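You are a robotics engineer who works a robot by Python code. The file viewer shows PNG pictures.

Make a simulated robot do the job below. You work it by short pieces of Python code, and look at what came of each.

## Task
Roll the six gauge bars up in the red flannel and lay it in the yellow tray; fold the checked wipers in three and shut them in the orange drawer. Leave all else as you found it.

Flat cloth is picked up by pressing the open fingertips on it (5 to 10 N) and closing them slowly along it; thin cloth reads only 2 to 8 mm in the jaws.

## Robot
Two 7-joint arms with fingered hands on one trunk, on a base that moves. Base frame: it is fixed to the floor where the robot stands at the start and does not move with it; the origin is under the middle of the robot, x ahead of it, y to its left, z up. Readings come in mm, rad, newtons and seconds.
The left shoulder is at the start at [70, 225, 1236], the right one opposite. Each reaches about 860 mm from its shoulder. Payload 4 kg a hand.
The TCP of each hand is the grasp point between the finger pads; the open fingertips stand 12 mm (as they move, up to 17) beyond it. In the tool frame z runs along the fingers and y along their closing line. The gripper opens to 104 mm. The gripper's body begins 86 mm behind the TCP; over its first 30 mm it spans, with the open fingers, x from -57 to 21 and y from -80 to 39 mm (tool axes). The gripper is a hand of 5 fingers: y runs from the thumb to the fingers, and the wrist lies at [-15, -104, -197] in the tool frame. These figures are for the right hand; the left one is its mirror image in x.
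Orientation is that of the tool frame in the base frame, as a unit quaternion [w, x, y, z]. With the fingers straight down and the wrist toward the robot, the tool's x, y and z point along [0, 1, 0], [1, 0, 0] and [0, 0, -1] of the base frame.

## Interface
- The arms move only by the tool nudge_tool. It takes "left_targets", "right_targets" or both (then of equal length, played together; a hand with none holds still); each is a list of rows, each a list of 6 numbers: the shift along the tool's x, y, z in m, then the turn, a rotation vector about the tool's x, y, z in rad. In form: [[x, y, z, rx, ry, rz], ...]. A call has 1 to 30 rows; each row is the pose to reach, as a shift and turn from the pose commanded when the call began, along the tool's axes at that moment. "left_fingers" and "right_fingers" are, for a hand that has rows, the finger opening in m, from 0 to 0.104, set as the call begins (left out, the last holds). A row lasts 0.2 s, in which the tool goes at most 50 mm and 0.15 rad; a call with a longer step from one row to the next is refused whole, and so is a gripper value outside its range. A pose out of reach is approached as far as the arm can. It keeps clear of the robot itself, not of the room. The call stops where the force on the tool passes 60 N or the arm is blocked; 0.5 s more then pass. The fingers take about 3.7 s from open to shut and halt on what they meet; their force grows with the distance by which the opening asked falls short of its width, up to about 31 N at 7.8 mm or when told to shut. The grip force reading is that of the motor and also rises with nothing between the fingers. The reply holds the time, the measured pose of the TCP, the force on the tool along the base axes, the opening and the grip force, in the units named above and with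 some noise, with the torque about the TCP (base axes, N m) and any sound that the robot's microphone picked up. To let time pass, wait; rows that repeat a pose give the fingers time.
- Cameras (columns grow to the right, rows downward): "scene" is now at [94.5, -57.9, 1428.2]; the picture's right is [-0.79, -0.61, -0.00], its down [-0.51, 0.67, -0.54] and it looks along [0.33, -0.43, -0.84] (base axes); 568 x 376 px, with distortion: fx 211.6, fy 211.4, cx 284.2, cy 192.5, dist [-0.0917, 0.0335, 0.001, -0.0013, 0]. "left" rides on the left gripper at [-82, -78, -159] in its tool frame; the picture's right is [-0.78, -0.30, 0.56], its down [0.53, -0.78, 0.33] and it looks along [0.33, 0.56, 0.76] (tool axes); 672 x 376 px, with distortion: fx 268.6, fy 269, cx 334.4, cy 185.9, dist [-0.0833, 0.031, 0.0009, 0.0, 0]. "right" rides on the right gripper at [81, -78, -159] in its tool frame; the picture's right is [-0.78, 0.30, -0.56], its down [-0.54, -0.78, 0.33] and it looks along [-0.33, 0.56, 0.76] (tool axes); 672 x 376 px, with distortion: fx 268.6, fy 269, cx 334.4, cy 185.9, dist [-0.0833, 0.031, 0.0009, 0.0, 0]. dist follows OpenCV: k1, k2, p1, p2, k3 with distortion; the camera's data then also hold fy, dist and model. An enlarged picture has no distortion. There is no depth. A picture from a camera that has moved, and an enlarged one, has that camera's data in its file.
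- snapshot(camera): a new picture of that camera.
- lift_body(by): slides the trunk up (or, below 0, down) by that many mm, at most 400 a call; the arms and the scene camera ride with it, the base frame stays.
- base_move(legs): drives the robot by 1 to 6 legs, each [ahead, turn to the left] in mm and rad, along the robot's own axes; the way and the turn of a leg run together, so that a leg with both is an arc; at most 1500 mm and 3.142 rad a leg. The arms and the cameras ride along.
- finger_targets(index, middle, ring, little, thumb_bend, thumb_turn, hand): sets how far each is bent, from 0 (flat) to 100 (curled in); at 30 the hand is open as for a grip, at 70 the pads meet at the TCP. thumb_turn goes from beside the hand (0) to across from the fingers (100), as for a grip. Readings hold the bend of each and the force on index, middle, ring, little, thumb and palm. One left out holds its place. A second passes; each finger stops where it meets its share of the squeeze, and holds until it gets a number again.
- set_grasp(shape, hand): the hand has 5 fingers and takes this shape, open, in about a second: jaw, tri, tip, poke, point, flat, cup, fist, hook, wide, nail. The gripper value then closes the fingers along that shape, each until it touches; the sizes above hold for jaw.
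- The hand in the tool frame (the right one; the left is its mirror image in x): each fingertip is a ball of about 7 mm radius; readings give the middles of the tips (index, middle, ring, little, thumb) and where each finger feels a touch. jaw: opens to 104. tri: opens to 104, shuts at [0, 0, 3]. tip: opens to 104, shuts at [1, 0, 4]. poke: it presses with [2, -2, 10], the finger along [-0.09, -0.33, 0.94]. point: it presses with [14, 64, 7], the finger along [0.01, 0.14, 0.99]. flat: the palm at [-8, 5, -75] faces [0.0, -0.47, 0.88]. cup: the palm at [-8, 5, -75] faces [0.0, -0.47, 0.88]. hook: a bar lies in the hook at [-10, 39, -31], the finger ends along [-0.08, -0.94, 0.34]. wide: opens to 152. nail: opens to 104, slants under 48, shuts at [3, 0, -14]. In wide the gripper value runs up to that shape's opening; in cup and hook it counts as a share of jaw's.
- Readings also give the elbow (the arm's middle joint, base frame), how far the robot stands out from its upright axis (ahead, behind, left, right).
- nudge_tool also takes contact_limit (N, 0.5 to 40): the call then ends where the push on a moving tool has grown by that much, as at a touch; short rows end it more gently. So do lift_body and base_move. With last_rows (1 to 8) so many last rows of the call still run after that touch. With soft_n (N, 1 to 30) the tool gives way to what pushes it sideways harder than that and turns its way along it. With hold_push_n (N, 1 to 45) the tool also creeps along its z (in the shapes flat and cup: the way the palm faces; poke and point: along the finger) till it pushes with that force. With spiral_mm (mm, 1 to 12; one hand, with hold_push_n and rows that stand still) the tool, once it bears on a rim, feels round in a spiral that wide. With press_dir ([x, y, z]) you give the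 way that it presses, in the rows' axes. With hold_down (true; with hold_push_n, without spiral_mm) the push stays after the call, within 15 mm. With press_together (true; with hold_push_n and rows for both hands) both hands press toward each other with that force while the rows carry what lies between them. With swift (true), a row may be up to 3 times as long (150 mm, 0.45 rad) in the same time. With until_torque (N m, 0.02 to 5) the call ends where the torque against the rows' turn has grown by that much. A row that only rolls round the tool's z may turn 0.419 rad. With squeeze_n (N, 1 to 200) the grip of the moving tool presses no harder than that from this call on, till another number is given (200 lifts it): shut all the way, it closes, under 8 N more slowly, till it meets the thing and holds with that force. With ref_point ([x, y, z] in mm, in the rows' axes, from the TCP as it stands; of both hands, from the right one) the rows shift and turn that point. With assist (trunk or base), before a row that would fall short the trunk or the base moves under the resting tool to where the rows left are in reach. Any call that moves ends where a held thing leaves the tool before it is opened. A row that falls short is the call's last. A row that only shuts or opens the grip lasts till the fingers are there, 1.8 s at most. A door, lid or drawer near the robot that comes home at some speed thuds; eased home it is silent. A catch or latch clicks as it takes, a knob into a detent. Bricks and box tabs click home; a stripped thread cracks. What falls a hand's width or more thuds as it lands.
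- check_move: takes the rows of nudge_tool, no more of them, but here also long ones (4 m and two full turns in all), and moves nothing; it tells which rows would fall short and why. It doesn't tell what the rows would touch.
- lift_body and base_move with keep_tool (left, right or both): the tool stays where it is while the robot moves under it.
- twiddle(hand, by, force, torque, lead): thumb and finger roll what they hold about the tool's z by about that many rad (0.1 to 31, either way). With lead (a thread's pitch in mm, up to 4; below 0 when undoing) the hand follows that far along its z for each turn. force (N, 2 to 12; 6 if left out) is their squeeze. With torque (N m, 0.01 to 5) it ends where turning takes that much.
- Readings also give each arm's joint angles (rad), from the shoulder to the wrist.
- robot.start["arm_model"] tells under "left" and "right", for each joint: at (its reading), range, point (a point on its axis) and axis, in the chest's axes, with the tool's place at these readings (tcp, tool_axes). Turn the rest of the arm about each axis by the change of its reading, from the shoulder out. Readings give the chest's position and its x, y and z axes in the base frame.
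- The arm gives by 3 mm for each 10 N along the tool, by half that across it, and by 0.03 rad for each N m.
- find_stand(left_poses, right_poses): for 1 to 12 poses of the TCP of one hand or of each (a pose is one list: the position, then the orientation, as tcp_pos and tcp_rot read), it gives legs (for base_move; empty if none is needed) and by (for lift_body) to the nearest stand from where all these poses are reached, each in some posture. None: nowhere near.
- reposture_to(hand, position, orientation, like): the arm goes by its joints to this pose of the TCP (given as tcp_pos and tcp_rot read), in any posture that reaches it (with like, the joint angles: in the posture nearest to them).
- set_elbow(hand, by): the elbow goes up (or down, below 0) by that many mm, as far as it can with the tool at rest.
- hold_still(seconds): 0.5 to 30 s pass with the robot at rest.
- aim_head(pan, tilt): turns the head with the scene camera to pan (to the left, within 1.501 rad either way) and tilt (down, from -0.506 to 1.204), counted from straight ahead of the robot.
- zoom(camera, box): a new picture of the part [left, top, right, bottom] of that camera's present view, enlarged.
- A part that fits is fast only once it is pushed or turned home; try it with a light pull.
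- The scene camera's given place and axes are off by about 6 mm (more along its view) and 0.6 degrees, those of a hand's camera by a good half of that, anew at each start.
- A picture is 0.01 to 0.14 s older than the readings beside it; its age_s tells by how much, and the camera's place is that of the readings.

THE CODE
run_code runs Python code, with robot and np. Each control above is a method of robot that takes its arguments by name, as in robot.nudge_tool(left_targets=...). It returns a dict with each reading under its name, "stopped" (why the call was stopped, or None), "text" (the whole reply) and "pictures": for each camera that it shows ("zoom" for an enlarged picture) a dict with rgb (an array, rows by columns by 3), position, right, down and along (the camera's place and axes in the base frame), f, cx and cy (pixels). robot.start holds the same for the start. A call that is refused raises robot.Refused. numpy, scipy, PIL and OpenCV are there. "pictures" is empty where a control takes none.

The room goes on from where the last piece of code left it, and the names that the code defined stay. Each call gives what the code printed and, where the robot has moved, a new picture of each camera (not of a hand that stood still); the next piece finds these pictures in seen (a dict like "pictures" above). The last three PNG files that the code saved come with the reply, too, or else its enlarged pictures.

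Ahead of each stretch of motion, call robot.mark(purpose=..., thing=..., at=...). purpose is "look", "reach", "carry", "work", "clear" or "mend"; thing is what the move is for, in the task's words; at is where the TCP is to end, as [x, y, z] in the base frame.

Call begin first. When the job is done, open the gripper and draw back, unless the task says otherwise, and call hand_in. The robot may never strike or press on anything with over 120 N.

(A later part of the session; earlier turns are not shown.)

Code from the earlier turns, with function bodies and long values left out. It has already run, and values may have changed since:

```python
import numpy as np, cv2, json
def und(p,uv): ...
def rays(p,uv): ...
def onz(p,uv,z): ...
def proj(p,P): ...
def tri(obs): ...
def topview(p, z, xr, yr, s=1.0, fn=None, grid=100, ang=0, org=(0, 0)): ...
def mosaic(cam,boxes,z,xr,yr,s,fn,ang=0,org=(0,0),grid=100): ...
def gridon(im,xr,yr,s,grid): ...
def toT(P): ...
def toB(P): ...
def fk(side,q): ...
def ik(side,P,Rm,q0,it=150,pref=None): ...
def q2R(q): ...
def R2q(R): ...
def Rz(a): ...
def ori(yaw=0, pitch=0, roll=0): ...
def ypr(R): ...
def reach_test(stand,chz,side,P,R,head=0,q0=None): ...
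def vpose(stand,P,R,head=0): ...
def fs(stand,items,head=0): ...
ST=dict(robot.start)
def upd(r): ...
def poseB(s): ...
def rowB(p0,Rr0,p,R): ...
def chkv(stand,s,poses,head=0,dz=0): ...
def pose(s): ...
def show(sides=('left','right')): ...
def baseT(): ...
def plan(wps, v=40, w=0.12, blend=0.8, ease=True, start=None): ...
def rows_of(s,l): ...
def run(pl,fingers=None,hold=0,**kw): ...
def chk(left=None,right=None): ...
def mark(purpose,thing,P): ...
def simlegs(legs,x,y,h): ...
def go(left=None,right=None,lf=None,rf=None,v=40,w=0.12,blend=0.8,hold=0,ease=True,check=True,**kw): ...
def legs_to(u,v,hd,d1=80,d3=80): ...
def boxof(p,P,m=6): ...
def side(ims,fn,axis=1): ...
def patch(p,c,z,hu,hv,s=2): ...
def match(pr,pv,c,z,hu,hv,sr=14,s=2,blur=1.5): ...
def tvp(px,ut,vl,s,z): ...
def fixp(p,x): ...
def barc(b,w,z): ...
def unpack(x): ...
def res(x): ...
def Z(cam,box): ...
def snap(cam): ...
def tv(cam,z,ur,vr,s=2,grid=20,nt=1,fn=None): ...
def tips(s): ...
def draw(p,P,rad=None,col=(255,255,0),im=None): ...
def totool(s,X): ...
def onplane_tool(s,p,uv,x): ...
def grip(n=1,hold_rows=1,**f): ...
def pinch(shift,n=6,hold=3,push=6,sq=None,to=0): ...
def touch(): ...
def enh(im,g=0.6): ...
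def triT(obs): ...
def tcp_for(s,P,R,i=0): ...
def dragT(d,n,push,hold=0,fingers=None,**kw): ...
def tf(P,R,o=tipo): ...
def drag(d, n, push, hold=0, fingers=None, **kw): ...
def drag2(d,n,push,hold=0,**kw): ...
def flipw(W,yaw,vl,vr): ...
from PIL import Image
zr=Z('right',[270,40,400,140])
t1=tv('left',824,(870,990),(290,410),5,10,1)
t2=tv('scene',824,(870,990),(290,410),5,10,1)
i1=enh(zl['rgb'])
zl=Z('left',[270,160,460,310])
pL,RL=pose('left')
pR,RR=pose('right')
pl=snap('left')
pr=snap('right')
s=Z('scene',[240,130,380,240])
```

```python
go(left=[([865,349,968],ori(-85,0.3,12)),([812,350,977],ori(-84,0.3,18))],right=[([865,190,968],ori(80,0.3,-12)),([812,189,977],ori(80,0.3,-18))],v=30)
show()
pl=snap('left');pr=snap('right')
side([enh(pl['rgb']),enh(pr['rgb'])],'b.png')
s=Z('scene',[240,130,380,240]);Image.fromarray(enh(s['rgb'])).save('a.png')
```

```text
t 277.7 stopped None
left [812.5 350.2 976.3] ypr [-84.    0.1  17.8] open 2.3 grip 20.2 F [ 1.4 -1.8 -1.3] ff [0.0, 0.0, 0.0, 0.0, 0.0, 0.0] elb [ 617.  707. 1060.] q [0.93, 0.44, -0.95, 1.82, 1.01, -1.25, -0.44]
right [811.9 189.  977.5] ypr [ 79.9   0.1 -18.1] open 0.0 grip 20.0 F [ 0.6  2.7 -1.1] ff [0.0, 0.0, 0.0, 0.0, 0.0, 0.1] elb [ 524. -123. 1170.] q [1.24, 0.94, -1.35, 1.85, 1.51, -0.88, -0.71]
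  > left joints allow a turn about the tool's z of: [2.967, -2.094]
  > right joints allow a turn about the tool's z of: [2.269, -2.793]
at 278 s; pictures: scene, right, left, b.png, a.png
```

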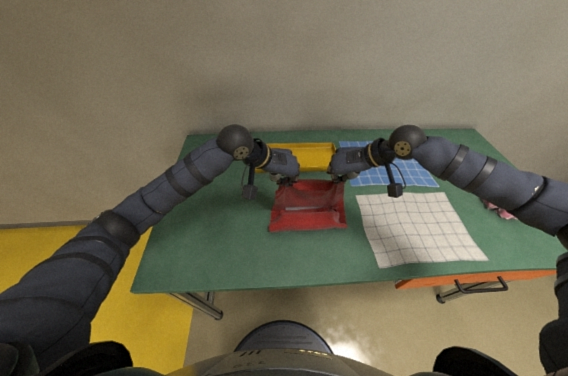

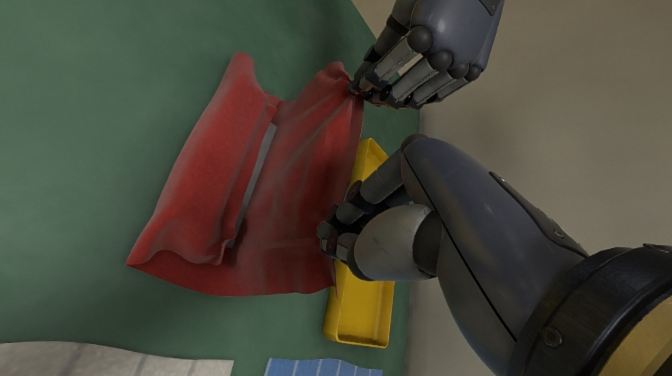

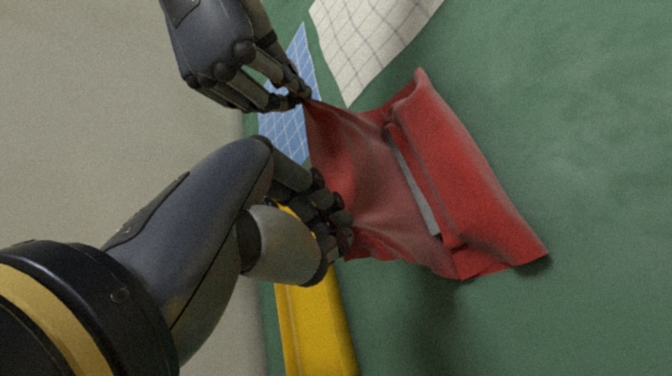

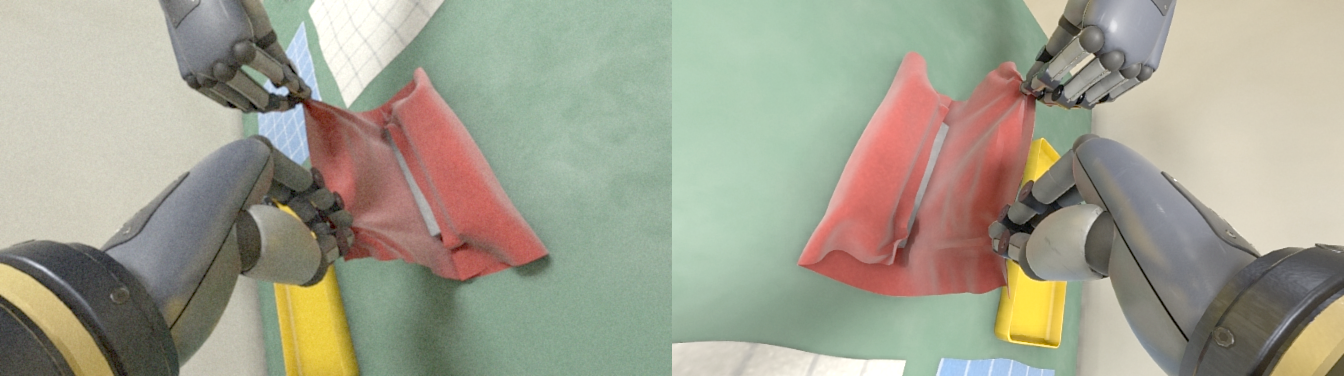

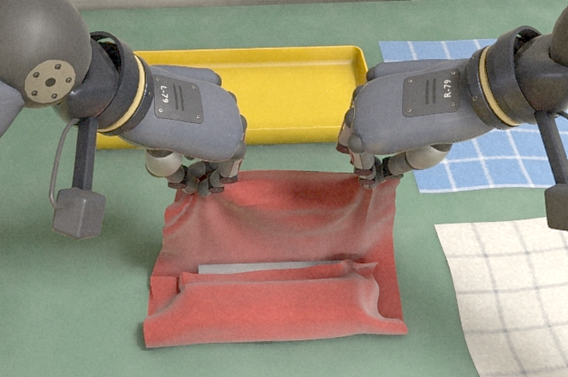

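```python
zl=Z('left',[330,100,560,290]);zr=Z('right',[120,110,350,305])
il=draw(zl,[[819,352,824],[819,352,841],[819,395,824],[830,395,824],[840,395,824],[819,185,841]],None,(0,0,255),enh(zl['rgb']))
ir=draw(zr,[[819,185,824],[819,185,841],[819,137,824],[830,137,824],[840,137,824],[819,352,841]],None,(0,0,255),enh(zr['rgb']))
print(il.shape,ir.shape)
h=min(il.shape[0],ir.shape[0])
side([cv2.resize(il[:h],None,fx=1.6,fy=1.6),cv2.resize(ir[:h],None,fx=1.6,fy=1.6)],'a.png')
```

```text
(378, 672, 3) (378, 672, 3)
at 278 s; pictures: none, as the robot has not moved
```

```python
Image.fromarray(cv2.resize(il,None,fx=1.6,fy=1.6)).save('a.png');Image.fromarray(cv2.resize(ir,None,fx=1.6,fy=1.6)).save('b.png')
```

```text
at 278 s; pictures: a.png, b.png
```

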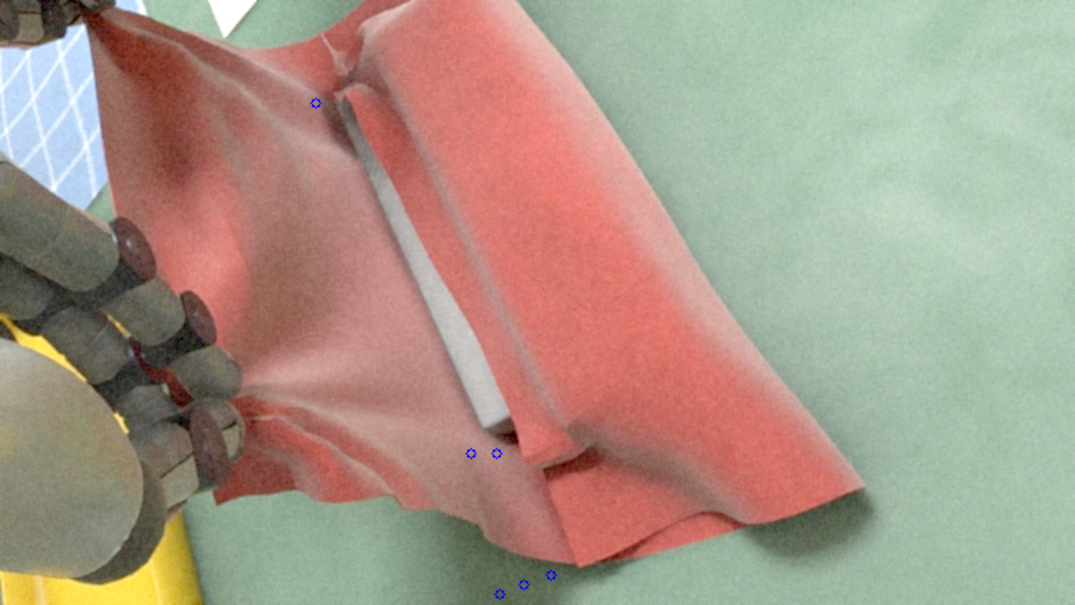

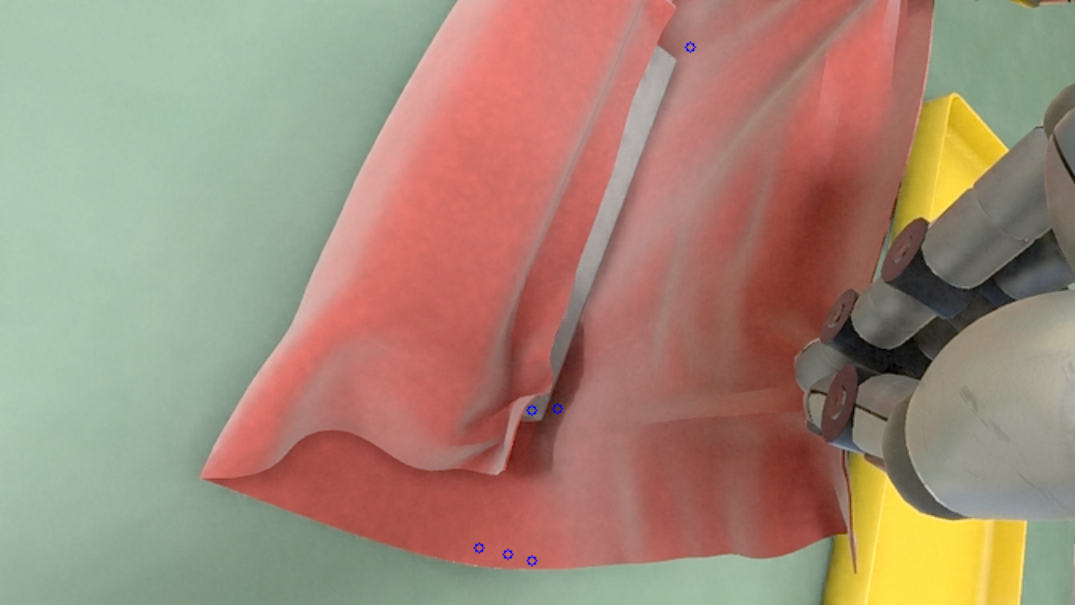

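```python
L=[([752,351,957],ori(-82,0.3,25)),([706,351,910],ori(-80,0.3,31)),([697,351,868],ori(-80,0.3,35))]
Rr=[([750,188,960],ori(80,0.3,-25)),([702,188,912],ori(80,0.3,-31)),([693,188,868],ori(80,0.3,-35))]
chk(L,Rr)
go(left=L,right=Rr,v=25)
show()
pl=snap('left');pr=snap('right')
side([enh(pl['rgb']),enh(pr['rgb'])],'b.png')
s=Z('scene',[240,160,380,260]);Image.fromarray(enh(s['rgb'])).save('a.png')
```

```text
chk: every row is in reach
t 280.0 stopped None
left [697.1 351.1 868.6] ypr [-80.2   0.3  34.9] open 2.3 grip 19.9 F [2.2 0.5 0.6] ff [0.1, 0.0, 0.0, 0.0, 0.1, 0.1] elb [515. 736. 980.] q [0.5, 0.53, -1.19, 2.18, 0.15, -1.12, -0.15]
right [693.2 187.9 867.7] ypr [ 79.8   0.1 -35. ] open 0.0 grip 3.2 F [-0.8 -1.2 -0.3] ff [0.0, 0.1, 0.1, 0.0, 0.1, 0.0] elb [ 426. -156. 1122.] q [0.71, 1.15, -1.38, 2.26, 0.41, -0.56, -0.18]
  > left joints allow a turn about the tool's z of: [4.014, -1.745]
  > right joints allow a turn about the tool's z of: [2.793, -4.014]
at 280 s; pictures: scene, right, left, b.png, a.png
```

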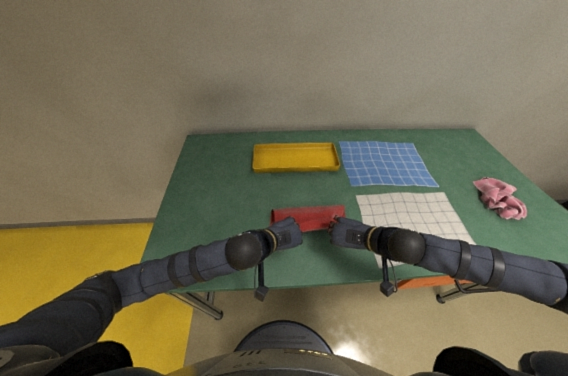

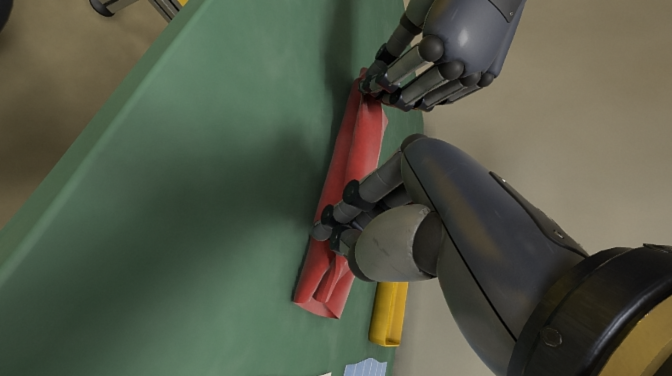

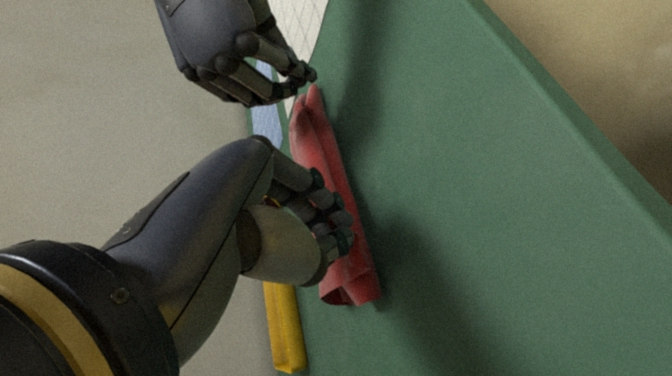

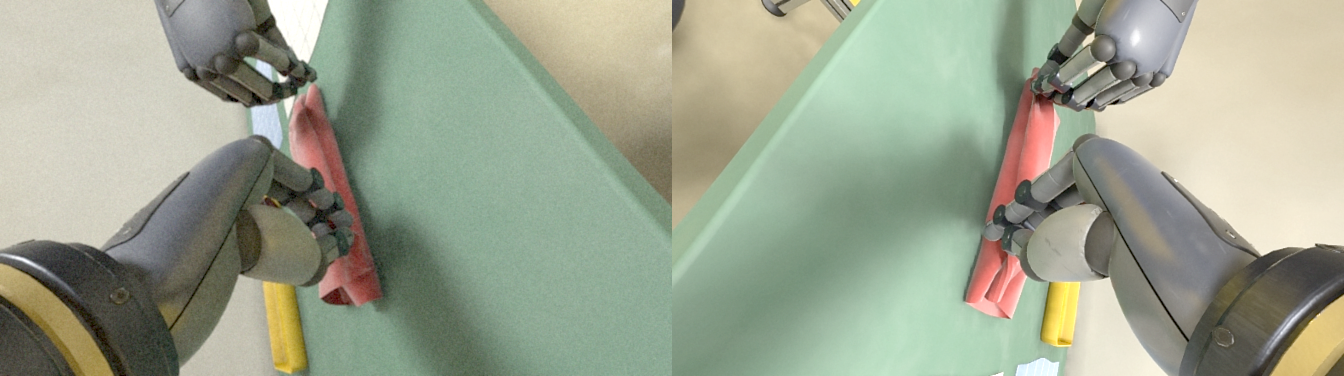

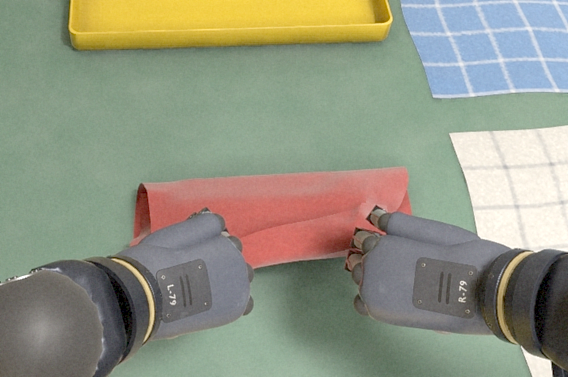

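```python
zr=Z('right',[230,200,420,330]);zr2=Z('right',[290,50,450,220]);zl=Z('left',[250,70,400,190]);zl2=Z('left',[280,210,420,320])
side([enh(zr['rgb']),enh(zr2['rgb'])],'a.png');side([enh(zl['rgb']),enh(zl2['rgb'])],'b.png')
t=tv('scene',850,(660,860),(100,440),3,20,2);Image.fromarray(enh(t)).save('c.png')
```

```text
at 280 s; pictures: a.png, b.png, c.png
```

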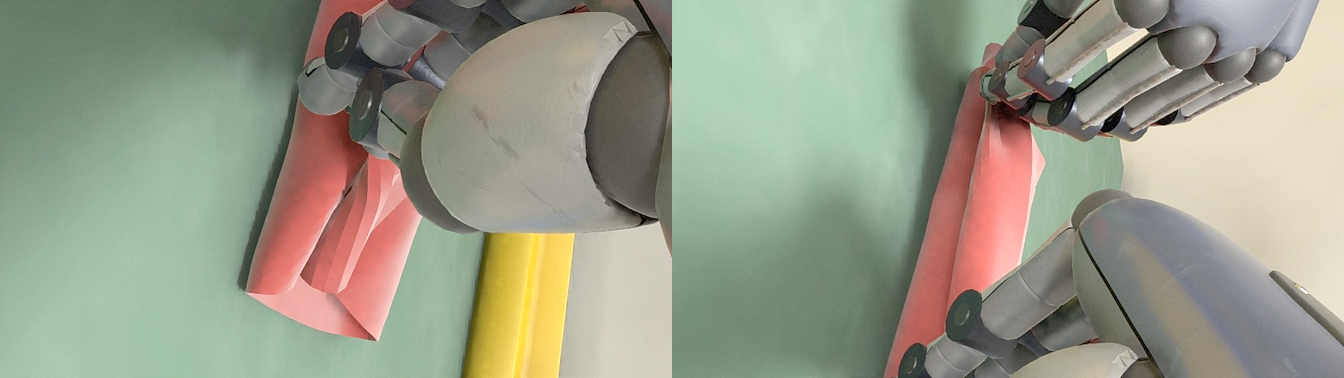

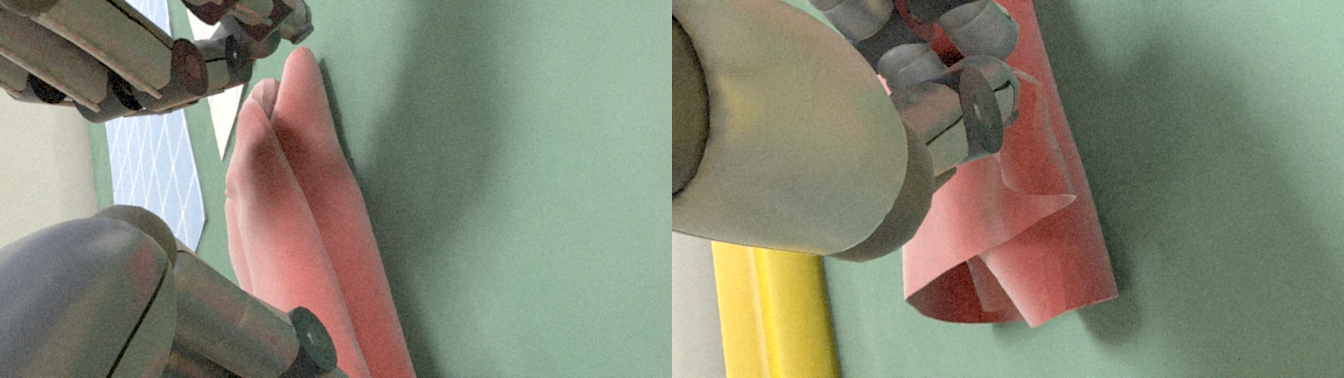

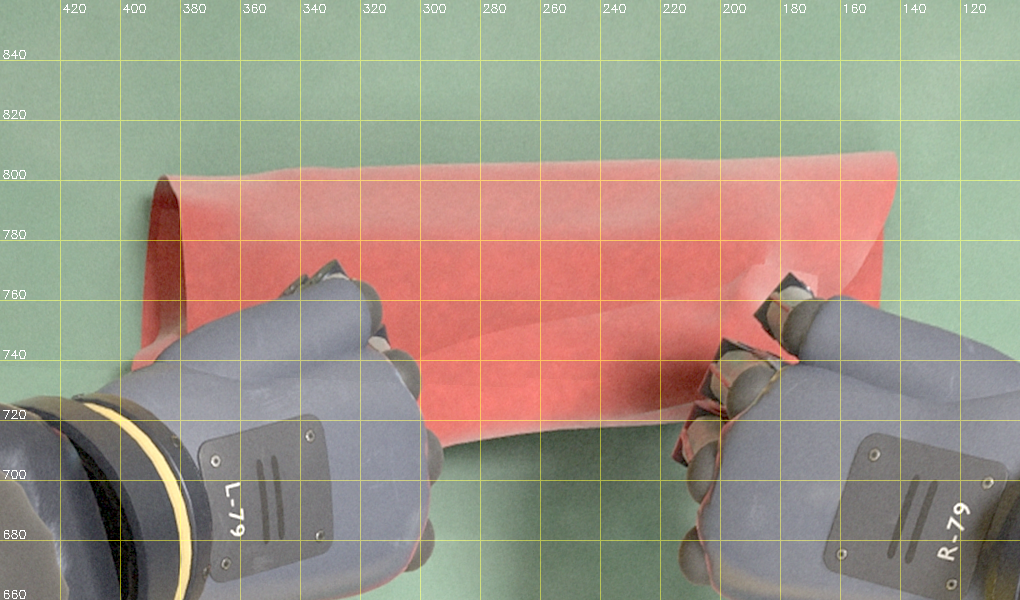

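```python
def onv(p,uv,v):
    d=np.array([toT(x) for x in rays(p,np.array(uv,float))]);o=toT(p['position']);t=(v-o[1])/d[:,1]
    return (o+d*t[:,None]).round(1)
print(toT(snap('right')['position']),toT(snap('left')['position']))
for v in (140,150,160): print(v,onv(zr,[[247,290],[378,338],[338,293],[302,275],[370,160]],v).tolist())
for v in (380,390): print(v,onv(zl2,[[1117-672,297],[1032-672,325],[905-672,297],[1074-672,197],[1075-672,195]],v).tolist())
# silhouettes
for v in (200,240,280): print(v,onv(zr2,[[975-672,180],[955-672,270],[947-672,320],[1030-672,180],[935-672,180],[912-672,290]],v).tolist())
zz=Z('right',[285,235,365,325]);Image.fromarray(cv2.resize(enh(zz['rgb']),None,fx=1.5,fy=1.5)).save('a.png')
zz=Z('scene',[300,200,350,240]);Image.fromarray(cv2.resize(enh(zz['rgb']),None,fx=1.5,fy=1.5)).save('b.png')
```

```text
[523.41 135.57 949.7 ] [524.31 403.16 951.82]
140 [[1241.9, 140.0, 533.0], [13.2, 140.0, 1141.8], [667.8, 140.0, 885.5], [630.0, 140.0, 896.1], [544.5, 140.0, 940.3]]
150 [[2863.1, 150.0, -407.3], [-1138.3, 150.0, 1575.3], [993.7, 150.0, 740.6], [870.5, 150.0, 775.2], [592.3, 150.0, 919.2]]
160 [[4484.4, 160.0, -1347.6], [-2289.7, 160.0, 2008.9], [1319.6, 160.0, 595.8], [1111.0, 160.0, 654.2], [640.0, 160.0, 898.0]]
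380 [[1647.7, 380.0, 244.8], [2062.4, 380.0, 168.8], [834.1, 380.0, 838.3], [686.0, 380.0, 852.9], [683.7, 380.0, 854.0]]
390 [[1162.6, 390.0, 550.1], [1398.2, 390.0, 506.9], [700.3, 390.0, 887.3], [616.2, 390.0, 895.6], [614.9, 390.0, 896.3]]
200 [[597.6, 200.0, 912.6], [628.0, 200.0, 898.1], [654.1, 200.0, 886.6], [598.5, 200.0, 922.3], [597.0, 200.0, 905.0], [637.9, 200.0, 882.8]]
240 [[643.7, 240.0, 889.5], [692.9, 240.0, 866.1], [735.2, 240.0, 847.4], [645.1, 240.0, 905.3], [642.7, 240.0, 877.3], [709.0, 240.0, 841.3]]
280 [[689.8, 280.0, 866.5], [757.9, 280.0, 834.1], [816.4, 280.0, 808.3], [691.7, 280.0, 888.3], [688.3, 280.0, 849.6], [780.1, 280.0, 799.7]]
at 280 s; pictures: a.png, b.png
```

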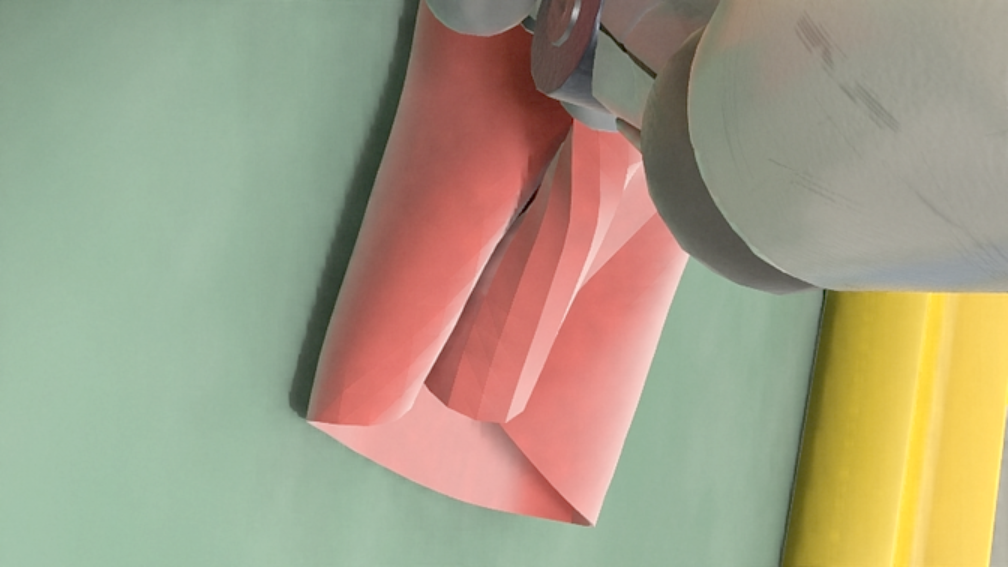

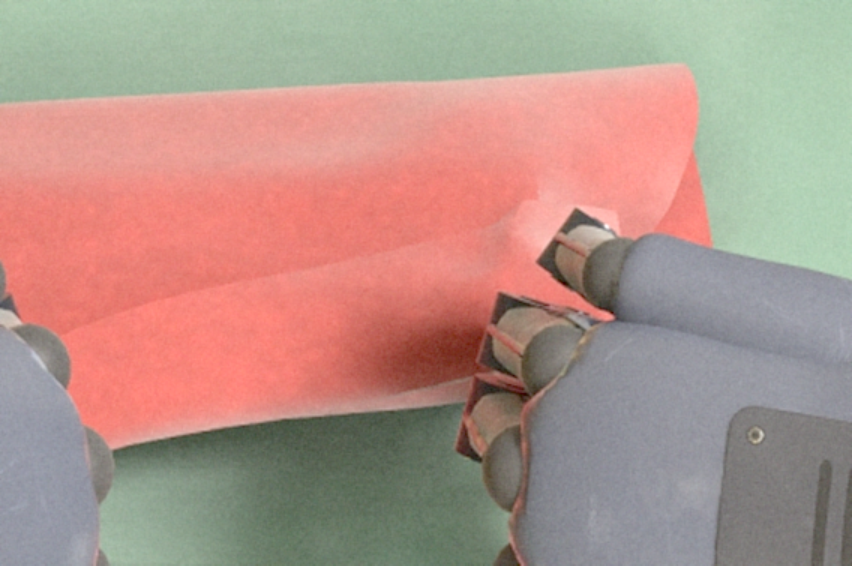

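```python
mark('mend','red flannel, pleat in the flap',[765,205,900])
L=[([699,351,856],None),([703,351,846],None),([707,351,840],None)]
Rr=[([690,186,900],ori(65,0,-22)),([730,195,915],ori(35,-6,-8)),([765,205,905],ori(8,-12,0))]
chk(L,Rr)
go(left=L,right=Rr,rf=40,v=30,w=0.14)
show()
print(tips('left').round(),tips('right').round())
pl=snap('left');pr=snap('right')
side([enh(pl['rgb']),enh(pr['rgb'])],'b.png')
s=Z('scene',[240,160,380,260]);Image.fromarray(enh(s['rgb'])).save('a.png')
```

```text
chk: every row is in reach
t 283.8 stopped None
left [707.2 351.4 839.4] ypr [-80.2   0.3  34.9] open 2.3 grip 20.0 F [1.  0.9 1.7] ff [0.0, 0.0, 0.1, 0.0, 0.0, 0.0] elb [508. 736. 976.] q [0.47, 0.53, -1.2, 2.09, 0.12, -1.03, -0.16]
right [765.4 205.2 905.1] ypr [  8.2 -12.    0.3] open 39.0 grip 0.0 F [-0.8 -0.4 -0.5] ff [0.1, 0.1, 0.1, 0.0, 0.0, 0.0] elb [ 536.  -77. 1086.] q [0.92, 0.74, -1.14, 1.97, 0.79, -1.43, 0.9]
  > left joints allow a turn about the tool's z of: [3.84, -1.745]
  > right joints allow a turn about the tool's z of: [2.269, -3.491]
[[706. 341. 833.]
 [717. 350. 844.]
 [731. 354. 854.]
 [736. 353. 874.]
 [705. 354. 838.]] [[790. 215. 895.]
 [793. 199. 896.]
 [796. 181. 899.]
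 [804. 168. 910.]
 [738. 201. 908.]]
at 284 s; pictures: scene, right, left, b.png, a.png
```

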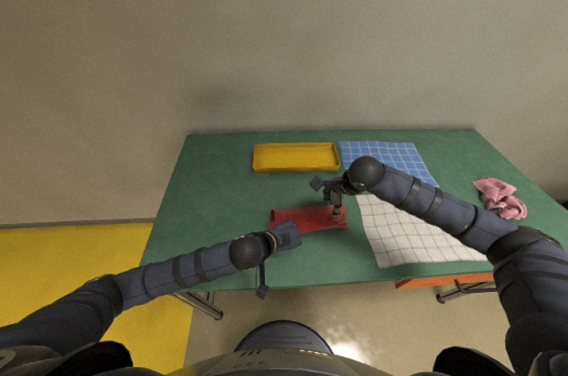

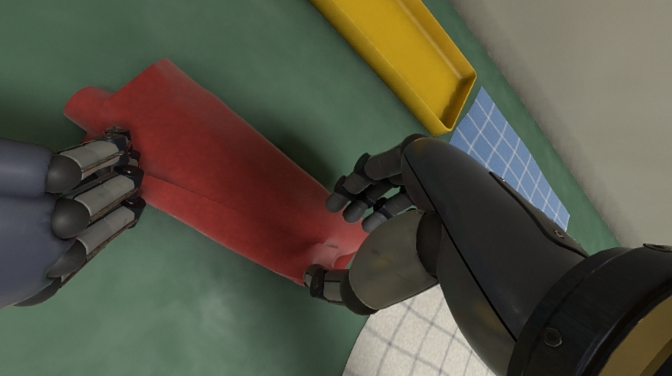

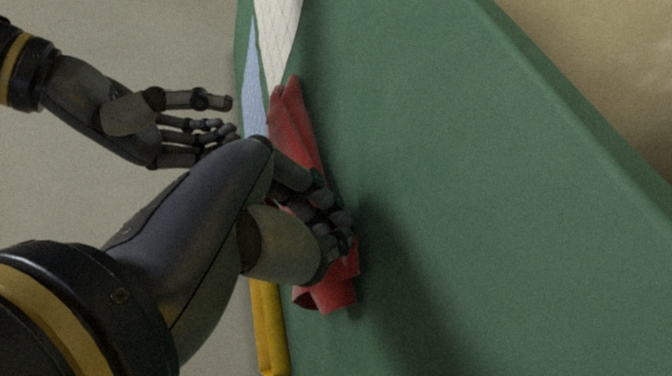

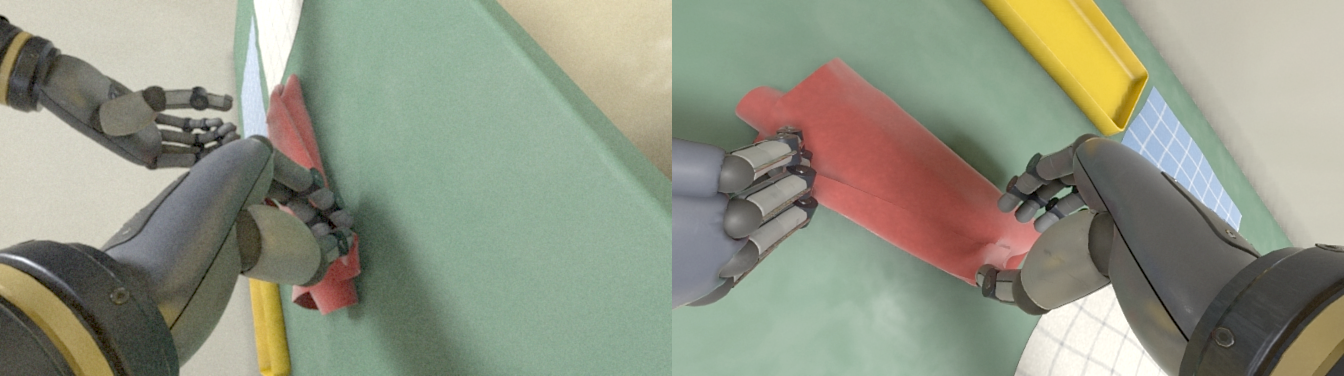

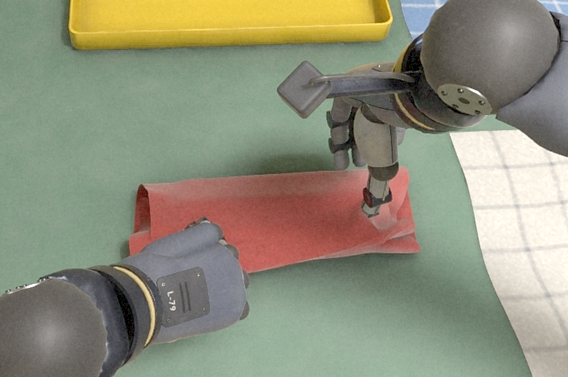

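```python
def ce(im):
    g=cv2.cvtColor(im,cv2.COLOR_RGB2LAB);cl=cv2.createCLAHE(3.0,(4,4));g[...,0]=cl.apply(cv2.GaussianBlur(g[...,0],(0,0),0.8));return cv2.cvtColor(g,cv2.COLOR_LAB2RGB)
zr=Z('right',[130,130,390,300]);Image.fromarray(cv2.resize(ce(enh(zr['rgb'])),None,fx=1.5,fy=1.5)).save('a.png')
zs=Z('scene',[290,198,354,240]);Image.fromarray(cv2.resize(ce(enh(zs['rgb'])),None,fx=1.5,fy=1.5)).save('b.png')
zl=Z('left',[240,65,360,185]);Image.fromarray(cv2.resize(ce(enh(zl['rgb'])),None,fx=1.5,fy=1.5)).save('c.png')
```

```text
at 288 s; pictures: a.png, b.png, c.png
```

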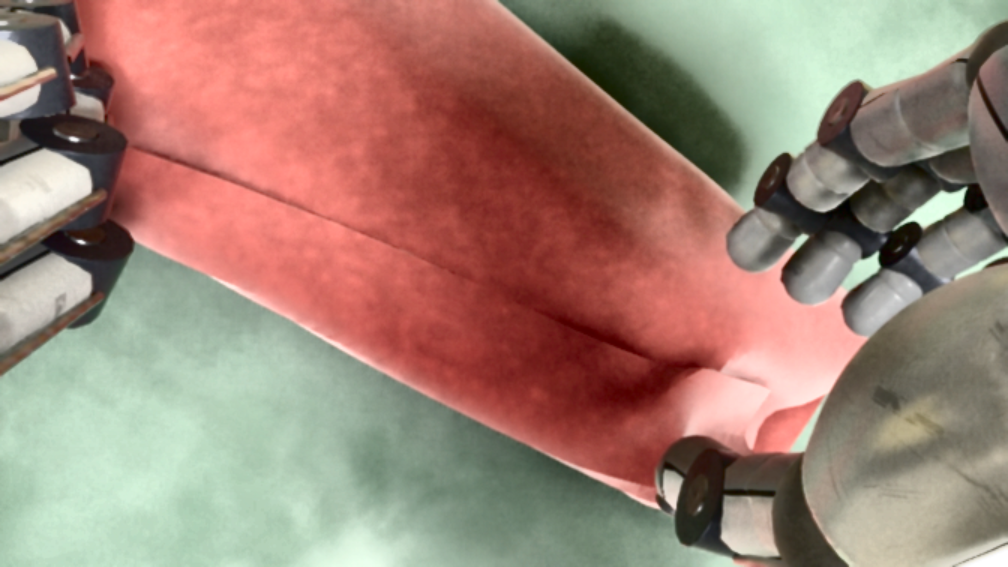

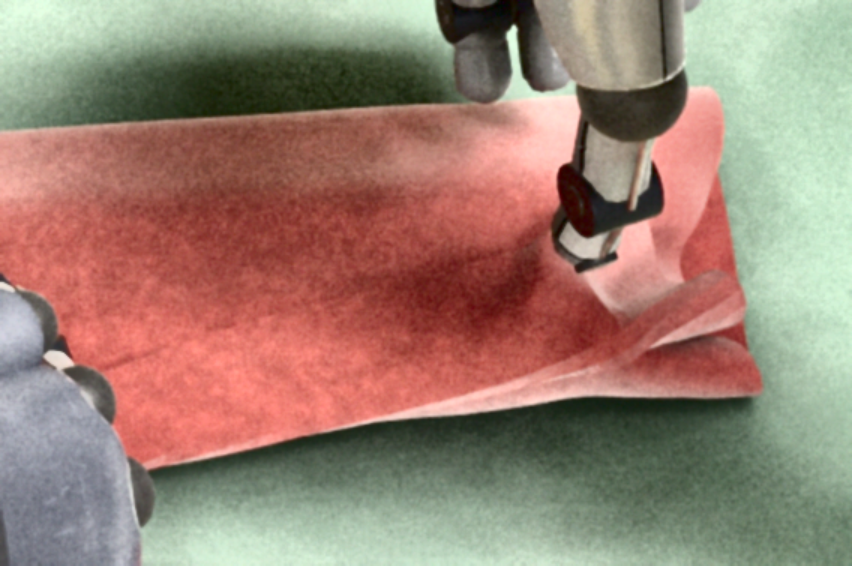

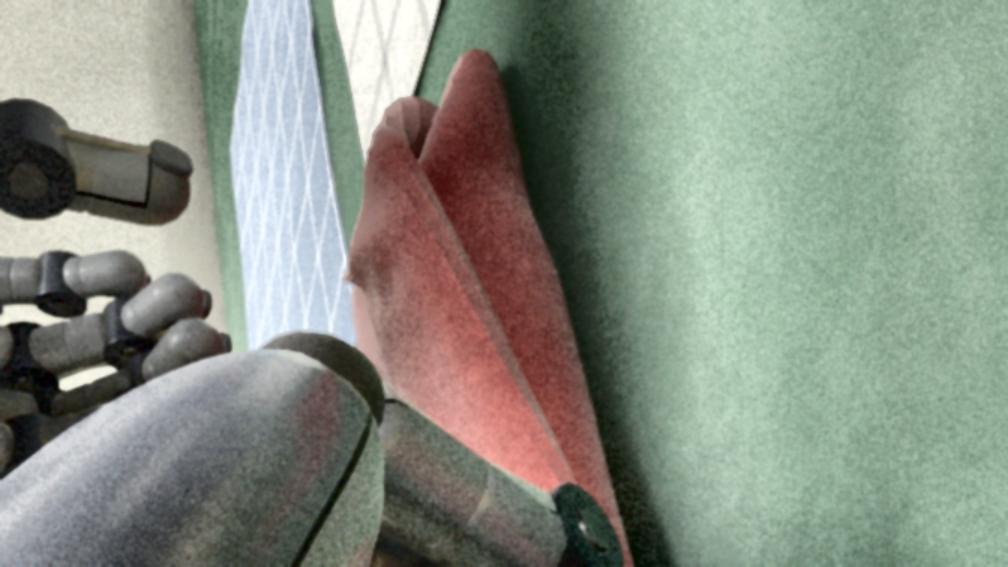

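```python
print(triT([(zr,(700/1.5,368/1.5)),(zl,(348/1.5,277/1.5))]))
def curve3(pa,ca,pb,cb):
    # points of polyline ca (in pa) matched to polyline cb (in pb) by epipolar search
    cb=np.array(cb,float);t=np.linspace(0,len(cb)-1,400);cc=np.c_[np.interp(t,range(len(cb)),cb[:,0]),np.interp(t,range(len(cb)),cb[:,1])]
    db=rays(pb,cc);ob=pb['position'];oa=pa['position'];out=[]
    for uv in ca:
        da=rays(pa,np.array([uv],float))[0];n=np.cross(da,db);n/=np.linalg.norm(n,axis=1)[:,None];e=np.abs(n@(ob-oa));i=e.argmin()
        M=np.c_[da,-db[i]];s=np.linalg.lstsq(M,ob-oa,rcond=None)[0];out.append(np.r_[toT(oa+da*s[0]),e[i]])
    return np.array(out).round(1)
print(curve3(zr,np.array([[200,172],[330,220],[450,272],[560,318],[650,358]])/1.5,zs,np.array([[100,367],[170,348],[250,325],[330,300],[450,268],[530,245]])/1.5))
print(curve3(zr,np.array([[200,270],[330,342],[450,407],[560,457],[620,480]])/1.5,zs,np.array([[150,468],[260,445],[380,420],[480,398],[560,385]])/1.5))
print(curve3(zr,np.array([[510,8],[600,85],[700,175]])/1.5,zs,np.array([[0,130],[200,121],[450,105],[570,97]])/1.5))
```

```text
(array([763.4, 194.1, 859.4]), array([0.4, 0.4]))
[[726.3 314.2 872.1   6.8]
 [736.4 290.4 854.3   0. ]
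 [743.3 261.6 856.7   0. ]
 [750.8 232.9 857.2   0.2]
 [756.9 207.1 858.7   0. ]]
[[711.7 303.4 848.1   7.5]
 [715.2 271.6 843.3   0.1]
 [718.8 239.6 848.1   0. ]
 [724.4 208.7 848.1   0. ]
 [728.7 190.7 847.    5.1]]
[[820.9 296.5 825.9   0.1]
 [822.5 261.1 824.3   0.1]
 [818.9 219.2 832.    0. ]]
at 288 s; pictures: none, as the robot has not moved
```

```python
Rr=ori(10,8,0)
P=np.array([752,201,876.])-Rr@np.array([0,-55,2.])
mark('mend','red flannel, hem of the flap',P)
go(right=[(P,Rr)],rf=95,v=12,w=0.06,hold=1)
show(['right']);print(tips('right').round(1),ST['right_fingertips'])
zr=Z('right',[170,170,400,340]);Image.fromarray(cv2.resize(ce(enh(zr['rgb'])),None,fx=1.5,fy=1.5)).save('a.png')
zl=Z('left',[220,55,380,185]);Image.fromarray(cv2.resize(ce(enh(zl['rgb'])),None,fx=1.5,fy=1.5)).save('c.png')
```

```text
t 290.5 stopped None
right [804.6 210.  885. ] ypr [ 9.9  7.9 -0.4] open 93.2 grip 0.0 F [-1.2  0.5 -0.5] ff [0.1, 0.1, 0.0, 0.1, 0.1, 0.0] elb [ 506.  -85. 1063.] q [0.78, 0.78, -1.16, 2.0, 0.37, -1.14, 0.99]
  > right joints allow a turn about the tool's z of: [1.222, -3.84]
[[858.1 225.5 888.9]
 [859.5 208.3 888.8]
 [863.4 191.6 892.9]
 [862.5 176.9 910.1]
 [750.7 200.8 874.6]] [[6.1, 55.3, 3.7], [-11.1, 53.8, 3.7], [-28.2, 55.3, -0.1], [-42.7, 54.3, -17.6], [0.2, -55.6, 2.8]]
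at 291 s; pictures: scene, right, a.png, c.png
```

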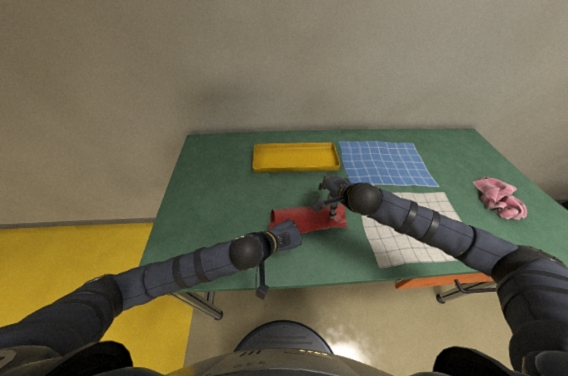

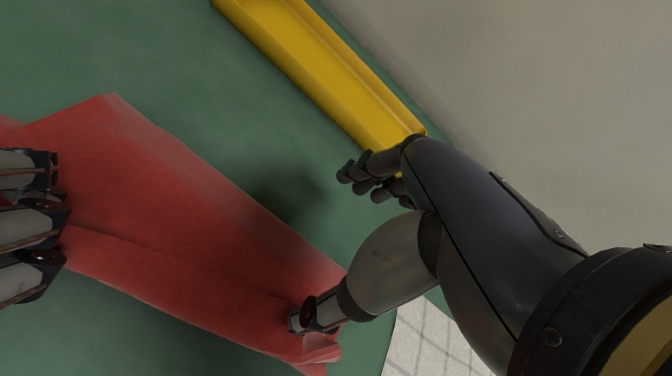

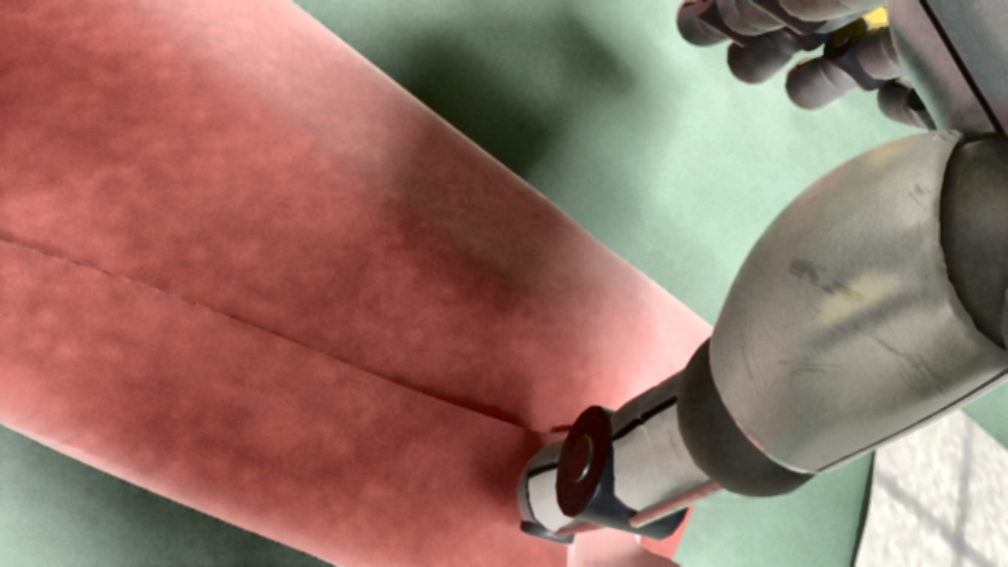

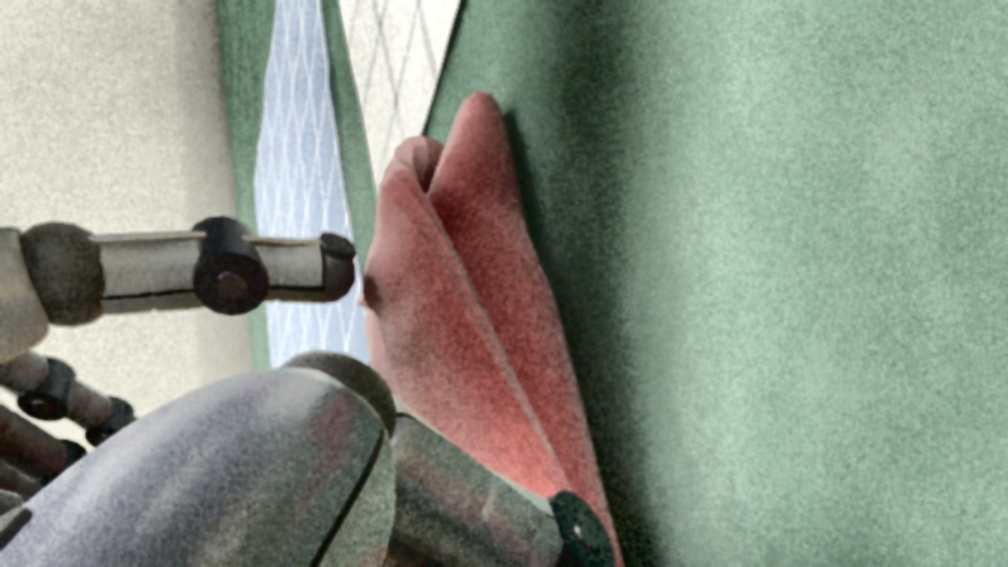

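```python
p,R=pose('right')
go(right=[(p+[3,1,-8],None)],v=8)
r=robot.nudge_tool(right_targets=[[0]*6]*3,hold_push_n=2,press_dir=[float(x) for x in R.T@np.array([0,0,-1.])]);upd(r)
show(['right']);t0=tips('right')[4];print(t0.round(1))
p,R=pose('right');o=p-t0
z0=t0[2]
path=[[747,202,z0],[742,202,z0-2.5],[738.5,202,z0-8],[737.5,202,845]]
go(right=[(np.array(x)+o,None) for x in path],v=5,blend=0.4)
show(['right'])
zr=Z('right',[170,200,400,370]);Image.fromarray(cv2.resize(ce(enh(zr['rgb'])),None,fx=1.5,fy=1.5)).save('a.png')
zl=Z('left',[220,55,380,185]);Image.fromarray(cv2.resize(ce(enh(zl['rgb'])),None,fx=1.5,fy=1.5)).save('c.png')
```

```text
t 296.2 stopped None
right [808.2 211.1 876.3] ypr [ 9.9  7.9 -0.4] open 93.2 grip 0.0 F [0.1 0.7 1.4] ff [0.0, 0.0, 0.0, 0.0, 0.0, 0.1] elb [ 506.  -81. 1059.] q [0.76, 0.76, -1.16, 1.97, 0.35, -1.12, 0.99]
  > right joints allow a turn about the tool's z of: [1.222, -3.84]
[754.3 201.9 865.9]
t 298.2 stopped None
right [791.6 211.  855.8] ypr [ 9.9  7.8 -0.3] open 93.2 grip 0.2 F [-0.8  0.2  1. ] ff [0.1, 0.0, 0.0, 0.1, 0.0, 0.1] elb [ 493.  -84. 1050.] q [0.7, 0.78, -1.18, 1.99, 0.28, -1.1, 1.02]
  > right joints allow a turn about the tool's z of: [1.571, -3.84]
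at 298 s; pictures: scene, right, a.png, c.png
```

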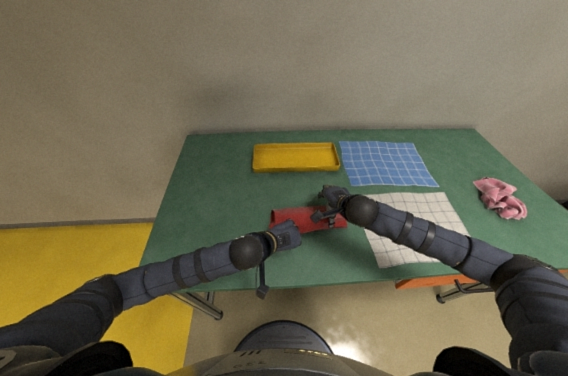

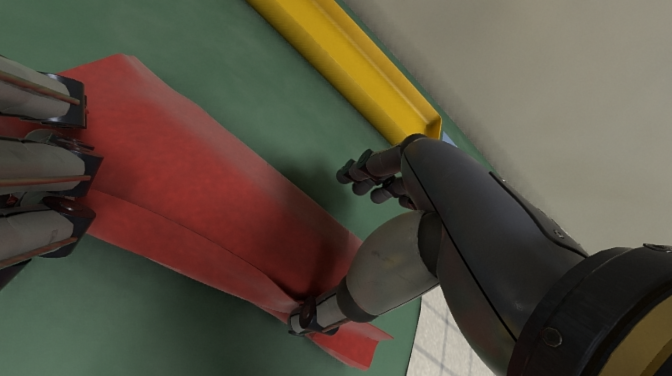

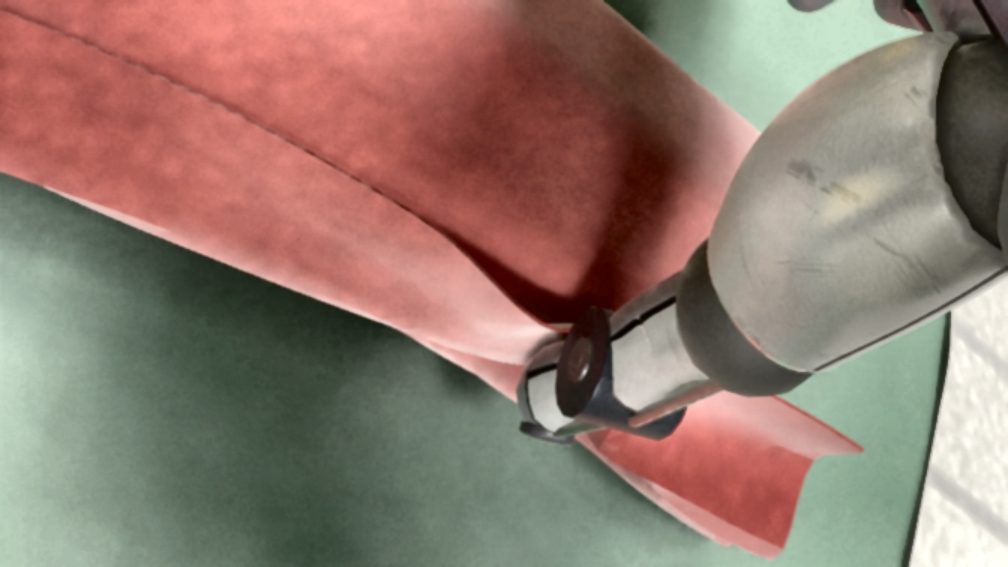

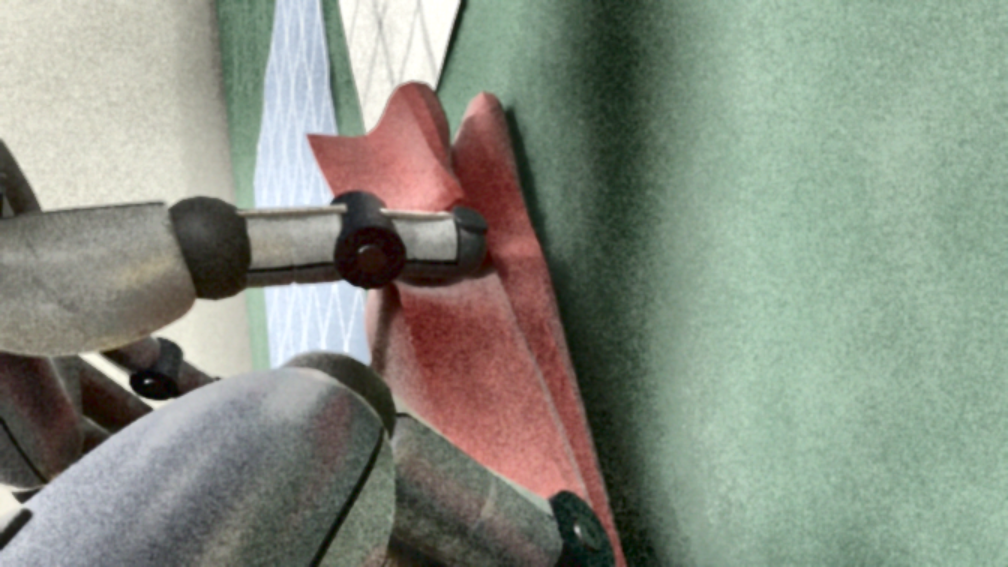

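```python
path=[[737,202,838],[735,202,830.5]]
go(right=[(np.array(x)+o,None) for x in path],v=6,blend=0.4)
zl=Z('left',[220,55,380,185]);i1=ce(enh(zl['rgb']))
r=drag({'right':(-22,0,0)},5,3)
show(['right']);print(tips('right')[4].round(1))
zr=Z('right',[170,200,400,370]);Image.fromarray(cv2.resize(ce(enh(zr['rgb'])),None,fx=1.5,fy=1.5)).save('a.png')
zl=Z('left',[220,55,380,185]);side([i1,ce(enh(zl['rgb']))],'c.png')
```

```text
t 301.0 stopped None
right [767.4 212.3 837.2] ypr [10.   7.9 -0.2] open 93.6 grip 0.0 F [ 1.4 -1.   3.1] ff [0.0, 0.0, 0.0, 0.0, 2.4, 0.0] elb [ 477.  -87. 1041.] q [0.63, 0.79, -1.18, 2.02, 0.2, -1.09, 1.07]
  > right joints allow a turn about the tool's z of: [1.571, -4.014]
[714.1 202.9 826.4]
at 302 s; pictures: scene, right, a.png, c.png
```

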